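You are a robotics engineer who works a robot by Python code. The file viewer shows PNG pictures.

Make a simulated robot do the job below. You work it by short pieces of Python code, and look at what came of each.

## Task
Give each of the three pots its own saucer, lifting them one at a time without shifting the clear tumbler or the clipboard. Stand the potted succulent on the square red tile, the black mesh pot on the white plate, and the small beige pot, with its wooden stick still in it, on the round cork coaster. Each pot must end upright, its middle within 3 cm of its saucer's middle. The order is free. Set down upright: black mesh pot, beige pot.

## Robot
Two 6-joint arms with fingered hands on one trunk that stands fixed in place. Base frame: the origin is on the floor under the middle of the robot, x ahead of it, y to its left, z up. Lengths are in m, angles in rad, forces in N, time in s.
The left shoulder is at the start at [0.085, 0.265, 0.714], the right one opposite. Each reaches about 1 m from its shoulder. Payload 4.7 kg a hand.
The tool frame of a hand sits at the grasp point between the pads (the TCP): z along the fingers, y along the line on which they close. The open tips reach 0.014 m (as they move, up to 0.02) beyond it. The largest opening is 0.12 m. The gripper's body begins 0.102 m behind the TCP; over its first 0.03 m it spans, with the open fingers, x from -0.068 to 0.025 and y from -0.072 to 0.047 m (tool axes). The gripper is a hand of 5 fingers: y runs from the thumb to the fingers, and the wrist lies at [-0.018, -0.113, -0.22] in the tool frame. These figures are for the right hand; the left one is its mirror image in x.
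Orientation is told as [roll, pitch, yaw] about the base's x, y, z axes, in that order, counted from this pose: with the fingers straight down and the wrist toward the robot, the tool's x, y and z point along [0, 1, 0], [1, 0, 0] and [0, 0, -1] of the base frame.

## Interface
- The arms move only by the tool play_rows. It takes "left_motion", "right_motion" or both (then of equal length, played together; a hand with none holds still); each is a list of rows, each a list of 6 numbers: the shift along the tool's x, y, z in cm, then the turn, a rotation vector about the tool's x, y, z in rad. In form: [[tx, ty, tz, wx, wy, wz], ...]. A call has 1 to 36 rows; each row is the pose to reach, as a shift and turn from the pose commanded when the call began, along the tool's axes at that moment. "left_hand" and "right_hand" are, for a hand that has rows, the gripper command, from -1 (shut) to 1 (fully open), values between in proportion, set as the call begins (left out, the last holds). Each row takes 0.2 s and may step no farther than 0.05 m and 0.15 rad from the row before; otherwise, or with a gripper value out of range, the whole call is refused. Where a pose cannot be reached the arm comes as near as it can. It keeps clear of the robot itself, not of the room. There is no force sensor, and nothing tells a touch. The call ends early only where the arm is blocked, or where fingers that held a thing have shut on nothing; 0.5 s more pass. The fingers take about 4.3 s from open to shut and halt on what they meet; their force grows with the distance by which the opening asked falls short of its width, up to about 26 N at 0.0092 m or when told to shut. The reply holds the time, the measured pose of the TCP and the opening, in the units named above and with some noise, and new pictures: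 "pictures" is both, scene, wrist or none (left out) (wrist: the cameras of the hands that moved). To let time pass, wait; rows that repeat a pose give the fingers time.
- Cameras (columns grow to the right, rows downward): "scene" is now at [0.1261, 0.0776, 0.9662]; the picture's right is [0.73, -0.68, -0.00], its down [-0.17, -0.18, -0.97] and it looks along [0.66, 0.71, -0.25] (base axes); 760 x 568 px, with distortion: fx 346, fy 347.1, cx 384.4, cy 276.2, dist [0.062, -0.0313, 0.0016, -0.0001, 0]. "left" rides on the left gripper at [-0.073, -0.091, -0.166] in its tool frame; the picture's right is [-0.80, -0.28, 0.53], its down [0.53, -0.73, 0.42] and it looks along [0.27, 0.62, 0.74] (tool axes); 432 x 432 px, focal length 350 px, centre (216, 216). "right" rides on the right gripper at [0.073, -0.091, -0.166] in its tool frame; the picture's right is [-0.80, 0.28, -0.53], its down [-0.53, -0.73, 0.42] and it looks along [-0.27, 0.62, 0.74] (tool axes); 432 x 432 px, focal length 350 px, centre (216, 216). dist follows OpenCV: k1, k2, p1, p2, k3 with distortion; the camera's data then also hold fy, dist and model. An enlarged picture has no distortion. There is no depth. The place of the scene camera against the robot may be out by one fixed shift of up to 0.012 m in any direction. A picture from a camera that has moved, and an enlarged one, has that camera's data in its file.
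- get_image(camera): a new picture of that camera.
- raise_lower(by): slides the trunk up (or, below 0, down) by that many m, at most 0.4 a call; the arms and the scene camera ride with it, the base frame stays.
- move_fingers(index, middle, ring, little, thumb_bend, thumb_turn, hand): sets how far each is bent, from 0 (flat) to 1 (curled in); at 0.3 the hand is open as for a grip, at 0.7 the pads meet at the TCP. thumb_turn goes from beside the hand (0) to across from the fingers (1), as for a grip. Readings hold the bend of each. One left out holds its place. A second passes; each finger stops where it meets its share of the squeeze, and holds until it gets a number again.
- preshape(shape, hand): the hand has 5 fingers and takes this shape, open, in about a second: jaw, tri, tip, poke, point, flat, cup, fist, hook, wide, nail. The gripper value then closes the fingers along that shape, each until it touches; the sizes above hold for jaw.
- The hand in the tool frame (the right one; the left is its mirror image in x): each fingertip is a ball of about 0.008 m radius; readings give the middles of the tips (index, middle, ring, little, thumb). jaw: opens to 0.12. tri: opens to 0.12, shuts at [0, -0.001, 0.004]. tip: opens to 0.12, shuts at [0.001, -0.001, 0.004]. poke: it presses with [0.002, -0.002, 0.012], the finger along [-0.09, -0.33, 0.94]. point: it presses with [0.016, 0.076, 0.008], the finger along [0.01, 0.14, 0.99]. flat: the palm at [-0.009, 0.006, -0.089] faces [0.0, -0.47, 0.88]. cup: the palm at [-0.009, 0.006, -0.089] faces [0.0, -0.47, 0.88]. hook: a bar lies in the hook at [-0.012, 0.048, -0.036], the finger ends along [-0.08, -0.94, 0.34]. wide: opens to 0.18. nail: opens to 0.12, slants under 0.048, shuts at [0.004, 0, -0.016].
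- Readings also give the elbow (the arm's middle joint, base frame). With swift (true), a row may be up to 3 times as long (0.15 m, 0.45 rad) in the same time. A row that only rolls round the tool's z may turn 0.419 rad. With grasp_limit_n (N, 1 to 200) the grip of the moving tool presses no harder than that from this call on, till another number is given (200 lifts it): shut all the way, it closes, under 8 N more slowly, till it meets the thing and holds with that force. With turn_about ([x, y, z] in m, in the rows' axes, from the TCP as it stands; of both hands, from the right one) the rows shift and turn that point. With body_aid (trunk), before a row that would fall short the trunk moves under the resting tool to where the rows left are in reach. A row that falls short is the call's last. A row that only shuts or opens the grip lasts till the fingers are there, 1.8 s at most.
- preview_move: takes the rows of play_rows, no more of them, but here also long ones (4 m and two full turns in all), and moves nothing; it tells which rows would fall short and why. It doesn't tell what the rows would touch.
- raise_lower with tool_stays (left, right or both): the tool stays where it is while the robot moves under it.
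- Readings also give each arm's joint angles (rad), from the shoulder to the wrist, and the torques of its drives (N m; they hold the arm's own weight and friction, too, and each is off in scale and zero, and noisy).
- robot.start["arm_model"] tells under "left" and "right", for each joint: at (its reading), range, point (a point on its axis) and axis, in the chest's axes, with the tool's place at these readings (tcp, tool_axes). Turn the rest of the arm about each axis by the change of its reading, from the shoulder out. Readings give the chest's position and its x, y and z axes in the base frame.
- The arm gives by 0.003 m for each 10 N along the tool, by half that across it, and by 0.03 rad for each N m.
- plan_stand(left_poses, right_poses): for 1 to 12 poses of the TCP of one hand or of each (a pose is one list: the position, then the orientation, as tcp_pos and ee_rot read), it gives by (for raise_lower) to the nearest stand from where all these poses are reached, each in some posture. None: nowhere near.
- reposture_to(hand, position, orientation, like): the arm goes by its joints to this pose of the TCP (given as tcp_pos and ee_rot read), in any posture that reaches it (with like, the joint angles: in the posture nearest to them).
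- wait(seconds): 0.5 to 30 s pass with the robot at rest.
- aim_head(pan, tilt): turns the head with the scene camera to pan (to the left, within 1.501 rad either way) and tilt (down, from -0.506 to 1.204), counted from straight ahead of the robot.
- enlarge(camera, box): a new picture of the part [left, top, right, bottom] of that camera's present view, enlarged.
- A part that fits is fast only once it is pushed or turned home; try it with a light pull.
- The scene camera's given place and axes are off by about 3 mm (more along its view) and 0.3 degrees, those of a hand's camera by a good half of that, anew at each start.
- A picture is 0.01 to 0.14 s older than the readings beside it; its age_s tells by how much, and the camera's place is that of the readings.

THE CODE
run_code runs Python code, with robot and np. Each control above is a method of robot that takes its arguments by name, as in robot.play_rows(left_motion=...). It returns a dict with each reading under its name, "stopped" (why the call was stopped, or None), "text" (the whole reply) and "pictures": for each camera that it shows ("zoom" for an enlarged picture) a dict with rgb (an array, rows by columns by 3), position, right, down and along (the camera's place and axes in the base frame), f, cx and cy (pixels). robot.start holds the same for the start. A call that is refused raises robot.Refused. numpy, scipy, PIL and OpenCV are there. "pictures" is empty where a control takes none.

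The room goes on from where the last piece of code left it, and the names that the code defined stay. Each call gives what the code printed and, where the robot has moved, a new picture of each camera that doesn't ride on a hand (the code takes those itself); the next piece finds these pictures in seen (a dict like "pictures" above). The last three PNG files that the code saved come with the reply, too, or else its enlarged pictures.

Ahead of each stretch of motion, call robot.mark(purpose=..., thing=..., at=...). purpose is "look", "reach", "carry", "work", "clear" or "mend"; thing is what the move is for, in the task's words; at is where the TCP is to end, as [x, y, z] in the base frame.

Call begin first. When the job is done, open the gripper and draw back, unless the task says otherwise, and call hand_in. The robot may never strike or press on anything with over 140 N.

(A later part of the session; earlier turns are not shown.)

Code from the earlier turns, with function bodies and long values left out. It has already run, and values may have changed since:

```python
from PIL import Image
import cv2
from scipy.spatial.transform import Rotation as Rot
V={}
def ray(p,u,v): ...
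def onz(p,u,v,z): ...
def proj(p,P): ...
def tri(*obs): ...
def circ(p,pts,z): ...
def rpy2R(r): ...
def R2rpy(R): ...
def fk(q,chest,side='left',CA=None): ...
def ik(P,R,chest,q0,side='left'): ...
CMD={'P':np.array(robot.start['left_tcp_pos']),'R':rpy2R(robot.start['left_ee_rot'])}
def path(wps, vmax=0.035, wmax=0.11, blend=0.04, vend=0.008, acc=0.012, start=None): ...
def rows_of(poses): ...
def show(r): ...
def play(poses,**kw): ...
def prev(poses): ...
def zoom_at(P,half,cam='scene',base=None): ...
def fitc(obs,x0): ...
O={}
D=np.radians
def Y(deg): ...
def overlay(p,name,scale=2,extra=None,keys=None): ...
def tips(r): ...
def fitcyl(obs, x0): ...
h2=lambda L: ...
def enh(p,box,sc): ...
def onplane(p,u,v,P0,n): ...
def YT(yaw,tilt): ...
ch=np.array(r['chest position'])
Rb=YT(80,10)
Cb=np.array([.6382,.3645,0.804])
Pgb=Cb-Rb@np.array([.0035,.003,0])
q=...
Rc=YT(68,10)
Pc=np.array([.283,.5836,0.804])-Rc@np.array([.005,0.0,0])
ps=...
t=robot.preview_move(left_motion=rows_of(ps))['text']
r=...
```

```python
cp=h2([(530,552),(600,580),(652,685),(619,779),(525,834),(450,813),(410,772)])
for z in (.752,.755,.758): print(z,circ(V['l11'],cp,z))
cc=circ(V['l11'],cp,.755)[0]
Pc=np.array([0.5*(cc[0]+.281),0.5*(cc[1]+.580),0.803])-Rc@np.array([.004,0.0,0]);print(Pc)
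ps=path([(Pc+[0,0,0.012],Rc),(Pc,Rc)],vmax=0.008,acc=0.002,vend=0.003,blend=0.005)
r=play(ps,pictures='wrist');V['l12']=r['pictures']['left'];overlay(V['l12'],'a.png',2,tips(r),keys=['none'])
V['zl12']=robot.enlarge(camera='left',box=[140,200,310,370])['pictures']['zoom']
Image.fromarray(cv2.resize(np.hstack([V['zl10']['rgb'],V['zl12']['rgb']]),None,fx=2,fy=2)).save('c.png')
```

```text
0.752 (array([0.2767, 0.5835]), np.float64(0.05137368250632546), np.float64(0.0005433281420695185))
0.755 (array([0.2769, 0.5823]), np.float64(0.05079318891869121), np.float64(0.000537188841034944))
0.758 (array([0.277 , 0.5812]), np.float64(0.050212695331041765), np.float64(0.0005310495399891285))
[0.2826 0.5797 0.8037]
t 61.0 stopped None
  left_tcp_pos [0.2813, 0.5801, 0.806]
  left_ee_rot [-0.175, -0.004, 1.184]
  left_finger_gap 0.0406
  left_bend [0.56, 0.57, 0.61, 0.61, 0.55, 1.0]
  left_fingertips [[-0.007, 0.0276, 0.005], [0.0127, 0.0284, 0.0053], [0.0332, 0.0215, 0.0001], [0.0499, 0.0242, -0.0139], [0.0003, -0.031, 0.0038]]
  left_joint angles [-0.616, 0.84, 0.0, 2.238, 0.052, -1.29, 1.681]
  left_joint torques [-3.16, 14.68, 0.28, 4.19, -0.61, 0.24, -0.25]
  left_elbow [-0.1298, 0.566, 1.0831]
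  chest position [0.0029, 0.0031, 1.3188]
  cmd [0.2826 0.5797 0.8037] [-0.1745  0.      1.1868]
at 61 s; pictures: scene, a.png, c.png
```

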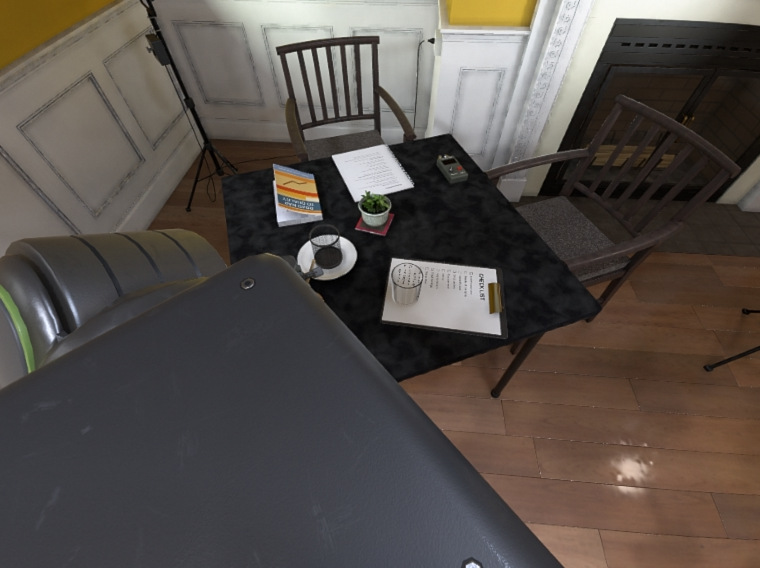

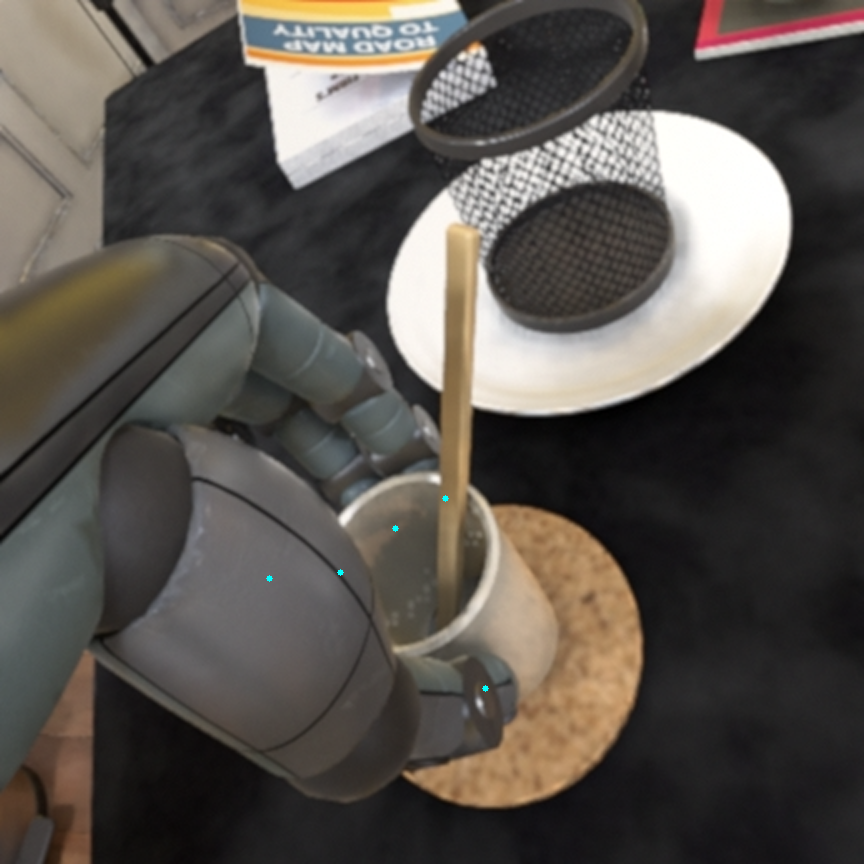

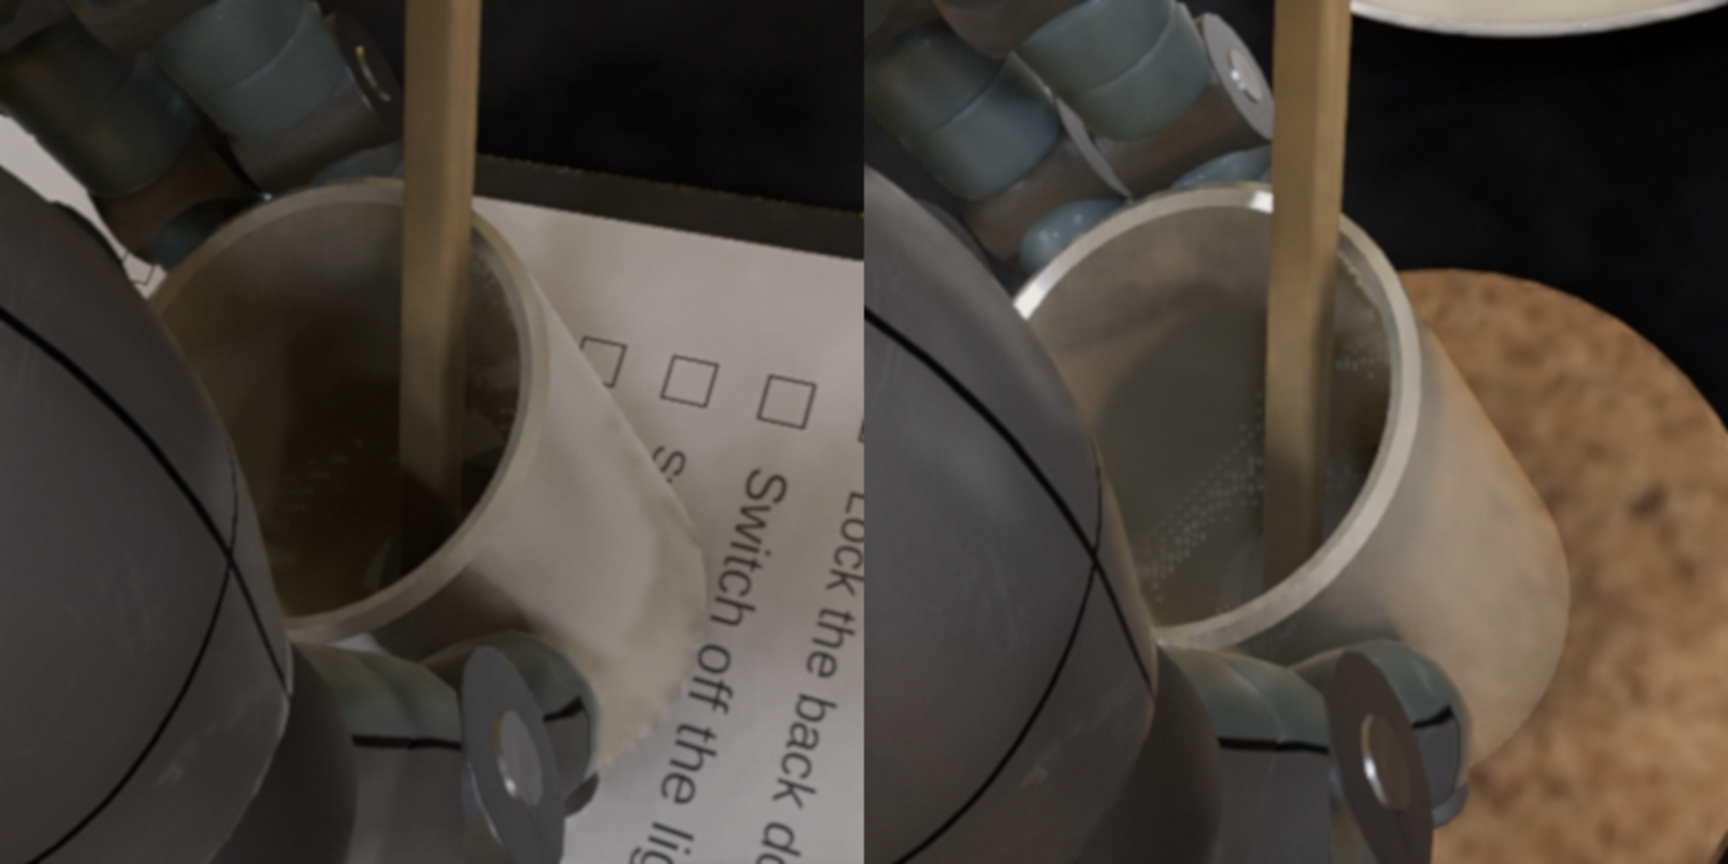

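```python
def corkpts(p):
    a=p['rgb'].astype(np.float32);g=cv2.GaussianBlur(a[...,0],(0,0),0.7)
    c=proj(p,np.array([.278,.582,.755]))[0];out=[]
    from scipy.ndimage import map_coordinates as mc
    for t in np.radians(np.arange(-80,125,8)):
        s=np.arange(45,100,0.1);v=mc(g,[c[1]+s*np.sin(t),c[0]+s*np.cos(t)],order=1)
        i=np.argmax(v<110);out.append((c[0]+s[i]*np.cos(t),c[1]+s[i]*np.sin(t)))
    return out
for z in (.748,.752,.755,.758): print(z,circ(V['l11'],corkpts(V['l11']),z),circ(V['l12'],corkpts(V['l12']),z))
rr=robot.get_image(camera='left');print(rr.get('left_tcp_pos'),rr.get('left_joint torques'))
```

```text
0.748 (array([0.2763, 0.5848]), np.float64(0.051995612079341356), np.float64(0.0002917960563223673)) (array([0.2877, 0.5764]), np.float64(0.042650479142580834), np.float64(0.010246136008513061))
0.752 (array([0.2765, 0.5832]), np.float64(0.05122387757723255), np.float64(0.00028746513155723796)) (array([0.2877, 0.5747]), np.float64(0.04192513085783793), np.float64(0.010071881994758149))
0.755 (array([0.2767, 0.5821]), np.float64(0.05064507670066004), np.float64(0.00028421693797286984)) (array([0.2877, 0.5735]), np.float64(0.04138111964429367), np.float64(0.009941191484453389))
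0.758 (array([0.2768, 0.581 ]), np.float64(0.05006627582408179), np.float64(0.00028096874439432346)) (array([0.2877, 0.5722]), np.float64(0.040837108430736783), np.float64(0.009810500974138058))
None None
at 61 s; pictures: none, as the robot has not moved
```

```python
robot.mark(purpose='clear',thing='small beige pot',at=[0.26,0.58,0.93])
r=play([(Pc,Rc)],left_hand=0.45,pictures='wrist')
V['l13']=r['pictures']['left'];overlay(V['l13'],'a.png',2,tips(r),keys=['none'])
Re=YT(62,4)
for Pe in ([0.27,0.59,0.93],[0.28,0.62,0.95],[0.29,0.64,0.96]):
    ps=path([(Pc-Rc[:,2]*0.075,Rc),(np.array(Pe),Re)],vmax=0.025,acc=0.007,blend=0.02);print(Pe,len(ps));prev(ps)
    print(ik(np.array(Pe),Re,ch,np.array(r['left_joint angles'])))
```

```text
t 62.7 stopped None
  left_tcp_pos [0.282, 0.5794, 0.8048]
  left_ee_rot [-0.175, -0.002, 1.184]
  left_finger_gap 0.0887
  left_bend [0.41, 0.41, 0.41, 0.43, 0.4, 0.99]
  left_fingertips [[-0.0067, 0.0511, 0.0051], [0.0137, 0.0524, 0.0051], [0.0337, 0.0522, 0.0014], [0.05, 0.0505, -0.0148], [0.0002, -0.0527, 0.0033]]
  left_joint angles [-0.614, 0.833, 0.0, 2.234, 0.051, -1.288, 1.677]
  left_joint torques [-2.88, 15.1, 0.36, 5.33, -1.17, 0.27, -0.23]
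  left_elbow [-0.129, 0.5676, 1.0807]
  chest position [0.0033, 0.0036, 1.3187]
  cmd [0.2826 0.5797 0.8037] [-0.1745  0.      1.1868]
[0.27, 0.59, 0.93] 8
every row is in reach
left fingertips at the last pose, as now bent (base frame): [[0.3, 0.632, 0.926], [0.282, 0.643, 0.925], [0.265, 0.652, 0.928], [0.248, 0.659, 0.942], [0.244, 0.544, 0.927]]
(array([-0.7715,  1.4425,  0.    ,  2.4706,  0.2926, -1.3394,  2.0683]), np.float64(9.464219329454099e-14))
[0.28, 0.62, 0.95] 9
left hand would fall short: row 9 (row 9: the arm can't take that pose from this posture; short by 0.007 m and 0.017 rad; the last pose is in reach with the trunk moved by 0.05 m; with body_aid the robot looks for a place from which the rows are in reach)
left fingertips at the last pose, as now bent (base frame): [[0.31, 0.662, 0.946], [0.292, 0.673, 0.945], [0.275, 0.682, 0.948], [0.258, 0.689, 0.962], [0.255, 0.574, 0.947]]
(array([-1.0517,  1.9198,  0.    ,  2.4036,  0.2   , -1.0891,  2.5972]), np.float64(0.001691599871081849))
[0.29, 0.64, 0.96] 10
left hand would fall short: row 9, 10 (row 9: the arm can't take that pose from this posture; short by 0.016 m and 0.017 rad; the last pose is in reach with the trunk moved by 0.05 m; with body_aid the robot looks for a place from which the rows are in reach)
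left fingertips at the last pose, as now bent (base frame): [[0.32, 0.682, 0.957], [0.302, 0.693, 0.955], [0.285, 0.702, 0.958], [0.268, 0.709, 0.972], [0.265, 0.594, 0.957]]
(array([-1.0139,  1.9201,  0.    ,  2.3582,  0.2486, -1.0679,  2.5549]), np.float64(0.013047819895530659))
at 63 s; pictures: scene, a.png
```

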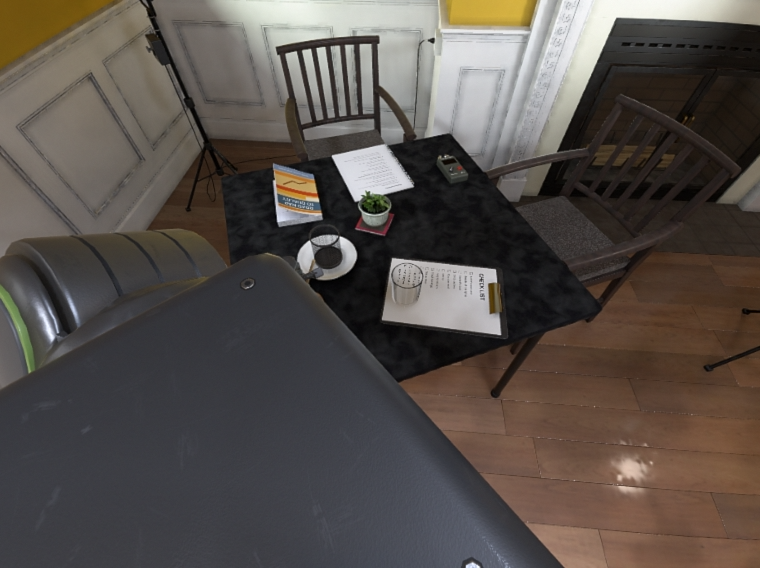

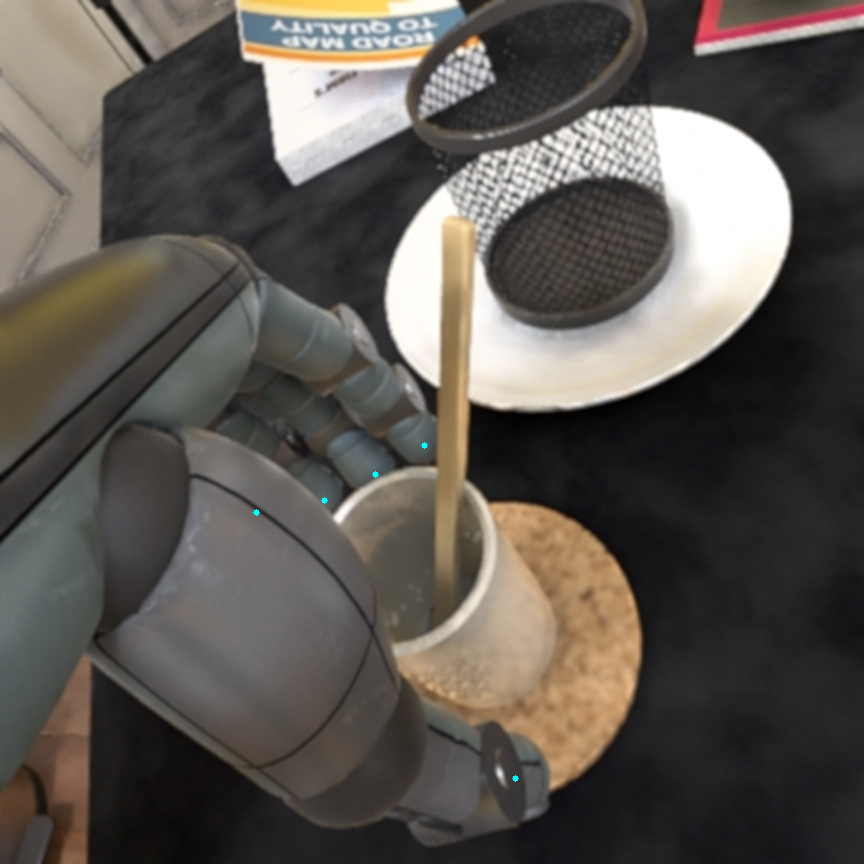

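```python
q=np.array(r['left_joint angles']);best=None
for Pe,yaw,pit in [([0.25,0.63,0.98],78,18),([0.25,0.62,0.97],78,15),([0.255,0.61,0.96],75,12),([0.26,0.6,0.95],75,8)]:
    Re=YT(yaw,6)@Rot.from_rotvec([-D(pit),0,0]).as_matrix()
    ps=path([(Pc-Rc[:,2]*0.08,Rc),(np.array(Pe),Re)],vmax=0.025,acc=0.007,blend=0.02)
    t=robot.preview_move(left_motion=rows_of(ps))['text'];qq,e=ik(np.array(Pe),Re,ch,q)
    print(Pe,Re[:,2],len(ps),t,qq.round(2),e)
```

```text
[0.25, 0.63, 0.98] [ 0.1615  0.2816 -0.9458] 11 left hand would fall short: row 8, 9, 10, 11 (row 8: joint 3 at its end (1 is at the shoulder); short by 0.01 m and 0.035 rad; the last pose is in reach with the trunk moved by 0.05 m; with body_aid the robot looks for a place from which the rows are in reach)
left fingertips at the last pose, as now bent (base frame): [[0.265, 0.678, 0.993], [0.245, 0.683, 0.991], [0.226, 0.686, 0.992], [0.207, 0.684, 1.005], [0.241, 0.582, 0.961]] [-0.69  1.28  0.    2.51  0.06 -1.77  2.13] 0.02167401507179804
[0.25, 0.62, 0.97] [ 0.1526  0.2322 -0.9606] 10 left hand would fall short: row 8, 9, 10 (row 8: joint 3 at its end (1 is at the shoulder); short by 0.02 m and 0.07 rad; the last pose is in reach with the trunk moved by 0.05 m; with body_aid the robot looks for a place from which the rows are in reach)
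left fingertips at the last pose, as now bent (base frame): [[0.266, 0.669, 0.98], [0.245, 0.674, 0.978], [0.226, 0.677, 0.98], [0.207, 0.676, 0.993], [0.241, 0.571, 0.953]] [-0.68  1.27  0.    2.51  0.11 -1.75  2.13] 0.021049476746459
[0.255, 0.61, 0.96] [ 0.1526  0.1744 -0.9728] 10 left hand would fall short: row 8, 9, 10 (row 8: joint 3 at its end (1 is at the shoulder); short by 0.01 m and 0.035 rad; the last pose is in reach with the trunk moved by 0.05 m; with body_aid the robot looks for a place from which the rows are in reach)
left fingertips at the last pose, as now bent (base frame): [[0.274, 0.658, 0.967], [0.254, 0.664, 0.965], [0.235, 0.669, 0.967], [0.216, 0.669, 0.981], [0.242, 0.561, 0.946]] [-0.7   1.28  0.    2.51  0.13 -1.67  2.12] 0.017772932491958875
[0.26, 0.6, 0.95] [ 0.136   0.1076 -0.9848] 9 left hand would fall short: row 8, 9 (row 8: joint 3 at its end (1 is at the shoulder); short by 0.013 m and 0.035 rad; the last pose is in reach with the trunk moved by 0.05 m; with body_aid the robot looks for a place from which the rows are in reach)
left fingertips at the last pose, as now bent (base frame): [[0.279, 0.648, 0.954], [0.259, 0.655, 0.952], [0.24, 0.659, 0.954], [0.221, 0.661, 0.967], [0.247, 0.55, 0.94]] [-0.68  1.29  0.    2.51  0.21 -1.65  2.12] 0.012673128588923565
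at 63 s; pictures: scene
```

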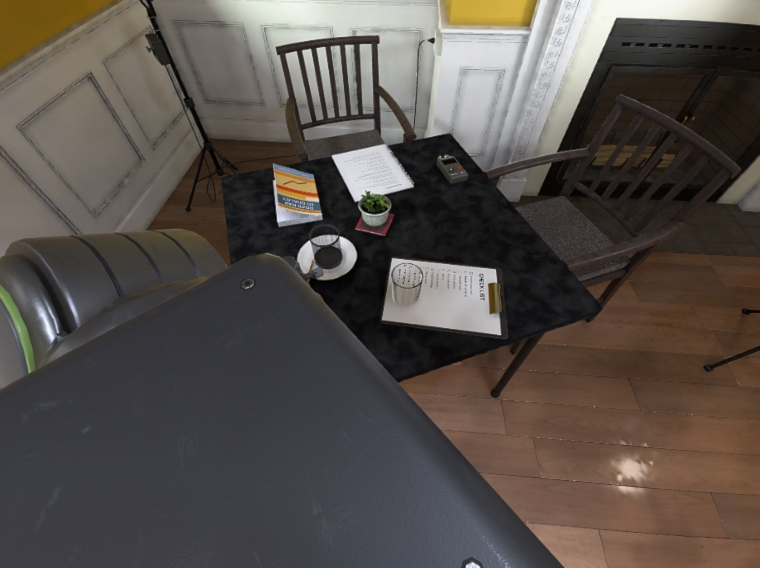

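```python
Pe=Pc-Rc[:,2]*0.085
robot.mark(purpose='clear',thing='small beige pot',at=[float(Pe[0]),float(Pe[1]),float(Pe[2]+0.11)])
r=play(path([(Pe,Rc)],vmax=0.025,acc=0.007),left_hand=1.0,pictures='wrist');V['l14']=r['pictures']['left']
r=robot.raise_lower(by=0.11);CMD['P']=CMD['P']+[0,0,0.11];show(r)
V['l15']=robot.get_image(camera='left')['pictures']['left'];overlay(V['l15'],'a.png',2,keys=['none'])
overlay(V['l14'],'c.png',2,keys=['none'])
V['z15']=zoom_at([.52,.52,.78],115);overlay(V['z15'],'b.png',2,[[0.5637,0.5523,0.7557],[0.599,0.1912,0.7524]],keys=['tumb','plate'])
```

```text
t 64.5 stopped None
  left_tcp_pos [0.2693, 0.5853, 0.8887]
  left_ee_rot [-0.174, -0.002, 1.184]
  left_finger_gap 0.1183
  left_bend [0.3, 0.3, 0.3, 0.31, 0.31, 0.97]
  left_fingertips [[-0.0074, 0.0682, 0.0047], [0.0129, 0.0686, 0.0047], [0.0328, 0.0684, 0.0], [0.0515, 0.066, -0.0223], [0.0008, -0.0687, 0.0013]]
  left_joint angles [-0.731, 1.18, 0.0, 2.419, 0.173, -1.347, 1.988]
  left_joint torques [-2.65, 16.38, 0.36, 4.08, -1.16, -0.08, -0.2]
  left_elbow [-0.1035, 0.6434, 1.2083]
  chest position [0.0028, 0.0036, 1.3184]
  cmd [0.2689 0.5852 0.8874] [-0.1745  0.      1.1868]
t 66.7 stopped None
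  left_tcp_pos [0.27, 0.5861, 0.9981]
  left_ee_rot [-0.175, 0.0, 1.185]
  left_finger_gap 0.1183
  left_bend [0.3, 0.3, 0.3, 0.31, 0.31, 0.97]
  left_fingertips [[-0.0074, 0.0682, 0.0047], [0.0129, 0.0686, 0.0047], [0.0328, 0.0684, 0.0], [0.0515, 0.066, -0.0223], [0.0008, -0.0687, 0.0013]]
  left_joint angles [-0.735, 1.185, 0.0, 2.419, 0.175, -1.344, 1.993]
  left_joint torques [-2.64, 16.43, 0.24, 4.11, -1.34, -0.2, -0.21]
  left_elbow [-0.1014, 0.6451, 1.3182]
  chest position [0.0049, 0.0036, 1.4272]
  cmd [0.2689 0.5852 0.9974] [-0.1745  0.      1.1868]
at 67 s; pictures: scene, a.png, c.png, b.png
```

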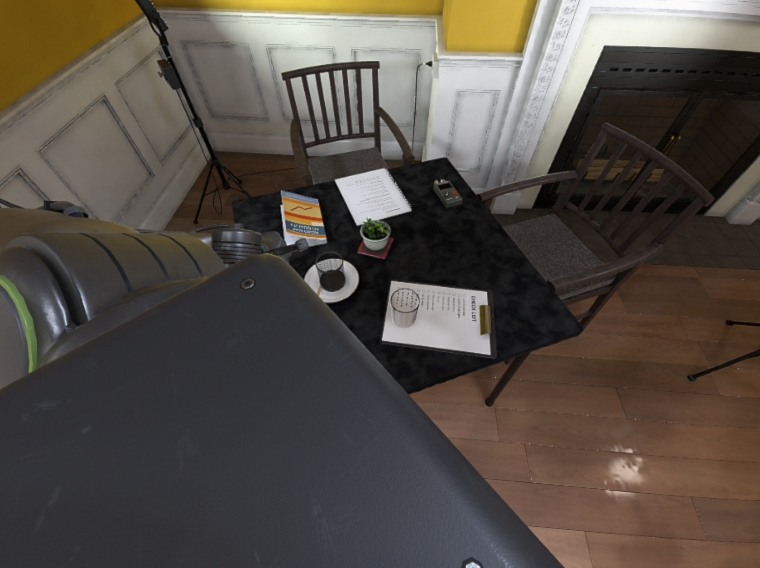

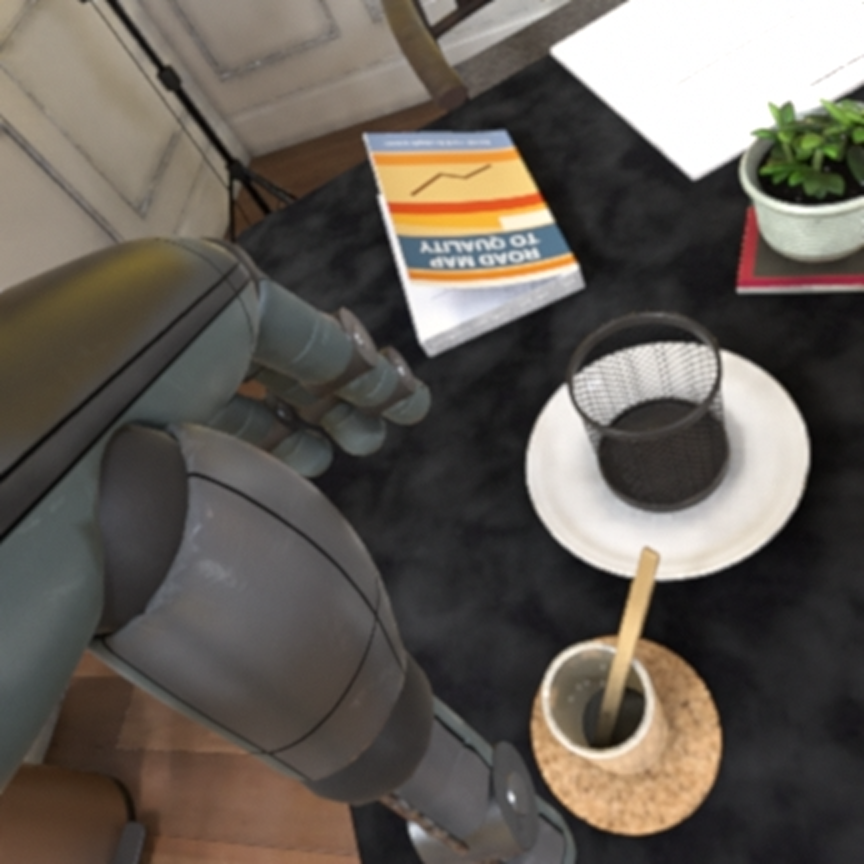

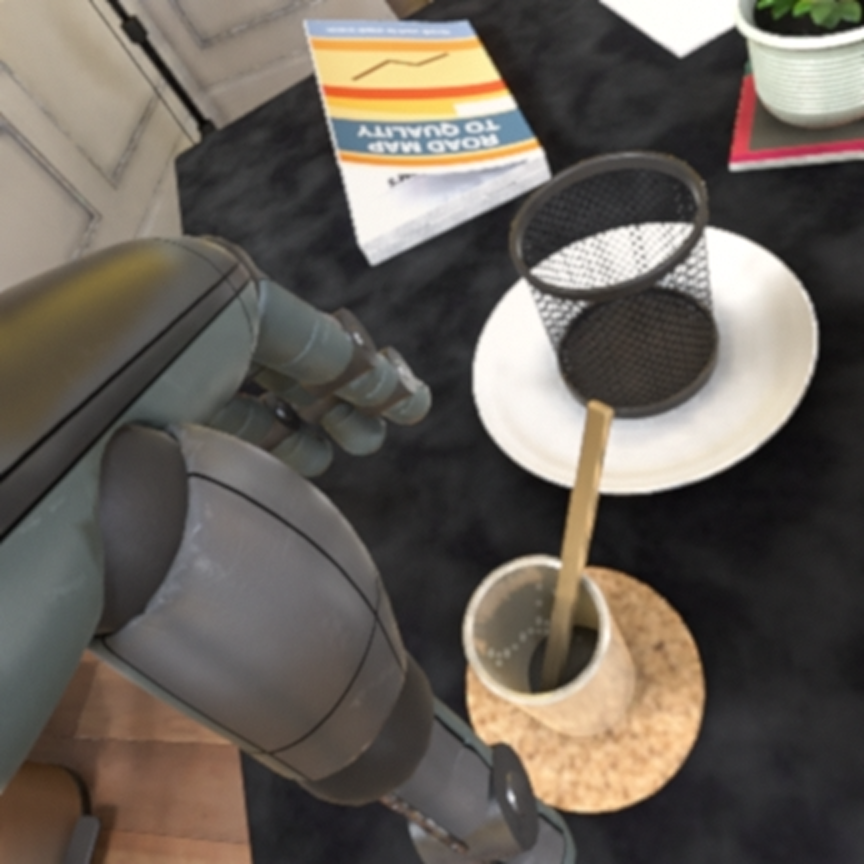

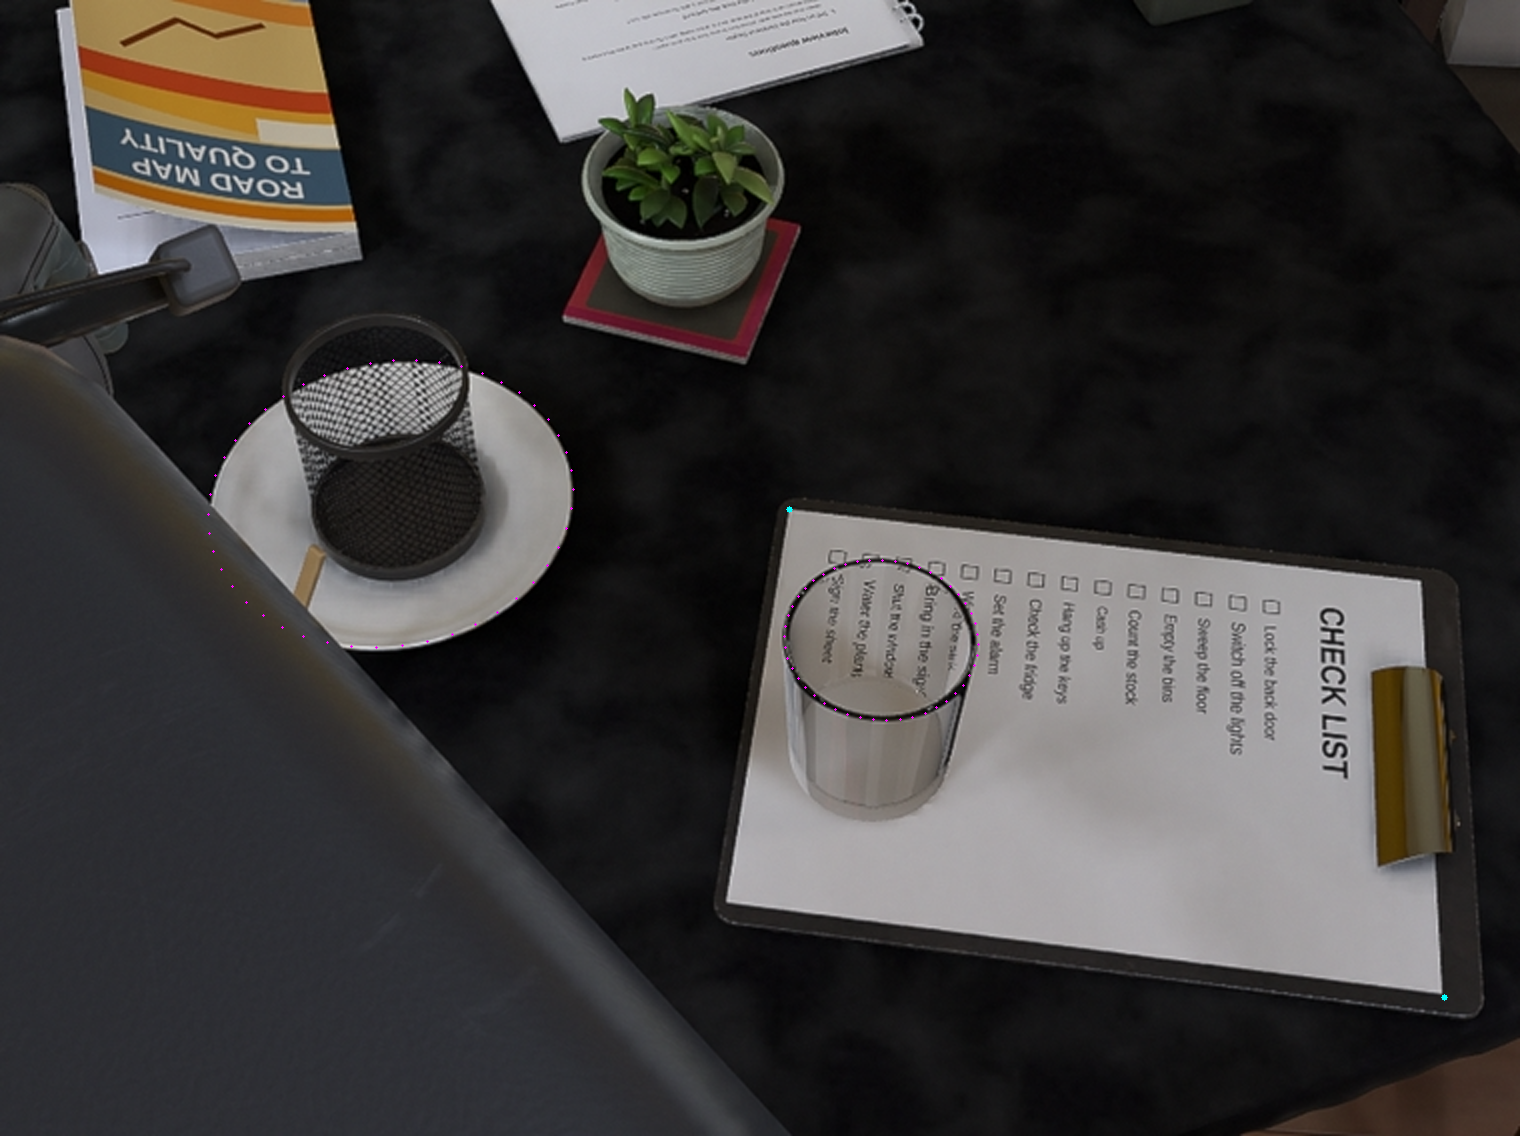

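```python
L=V['l15'];Z=V['z15']
b=circ(L,h2([(541,698),(560,655),(592,642),(635,660),(655,708),(640,745),(604,760),(560,740)]),.8255)
c=circ(L,h2([(531,735),(560,800),(635,835),(700,800),(722,735),(690,668),(650,642)]),.755)
m=circ(Z,h2([(283,392),(315,337),(385,314),(445,334),(469,378)]),.852)
p=circ(Z,h2([(211,505),(250,424),(410,363),(530,400),(573,495),(510,605),(375,651)]),.769)
s=circ(Z,h2([(583,175),(605,130),(690,104),(760,130),(784,175),(750,228),(680,247),(610,224)]),.827)
t=0.5*(onz(Z,563/2,315/2,.757)+onz(Z,800/2,225/2,.757))[:2]
print('beige',b,c,np.linalg.norm(b[0]-c[0]));print('mesh',m,p,np.linalg.norm(m[0]-p[0]));print('succ',s,t,np.linalg.norm(s[0]-t))
```

```text
beige (array([0.2788, 0.5826]), np.float64(0.026514849249035688), np.float64(0.0008340376948157806)) (array([0.2778, 0.5823]), np.float64(0.05071115292085349), np.float64(0.0008520757339599838)) 0.0010417334401372376
mesh (array([0.4231, 0.6709]), np.float64(0.040673348989217706), np.float64(0.00037337923279021773)) (array([0.4209, 0.6726]), np.float64(0.08513721097717351), np.float64(0.0009482162618810186)) 0.0028219265528462065
succ (array([0.6261, 0.7019]), np.float64(0.049545826272634895), np.float64(0.0006664814549816878)) [0.6262 0.704 ] 0.0021060827224692324
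at 67 s; pictures: none, as the robot has not moved
```

Request:
hand_in()

```text
Handed in.
```

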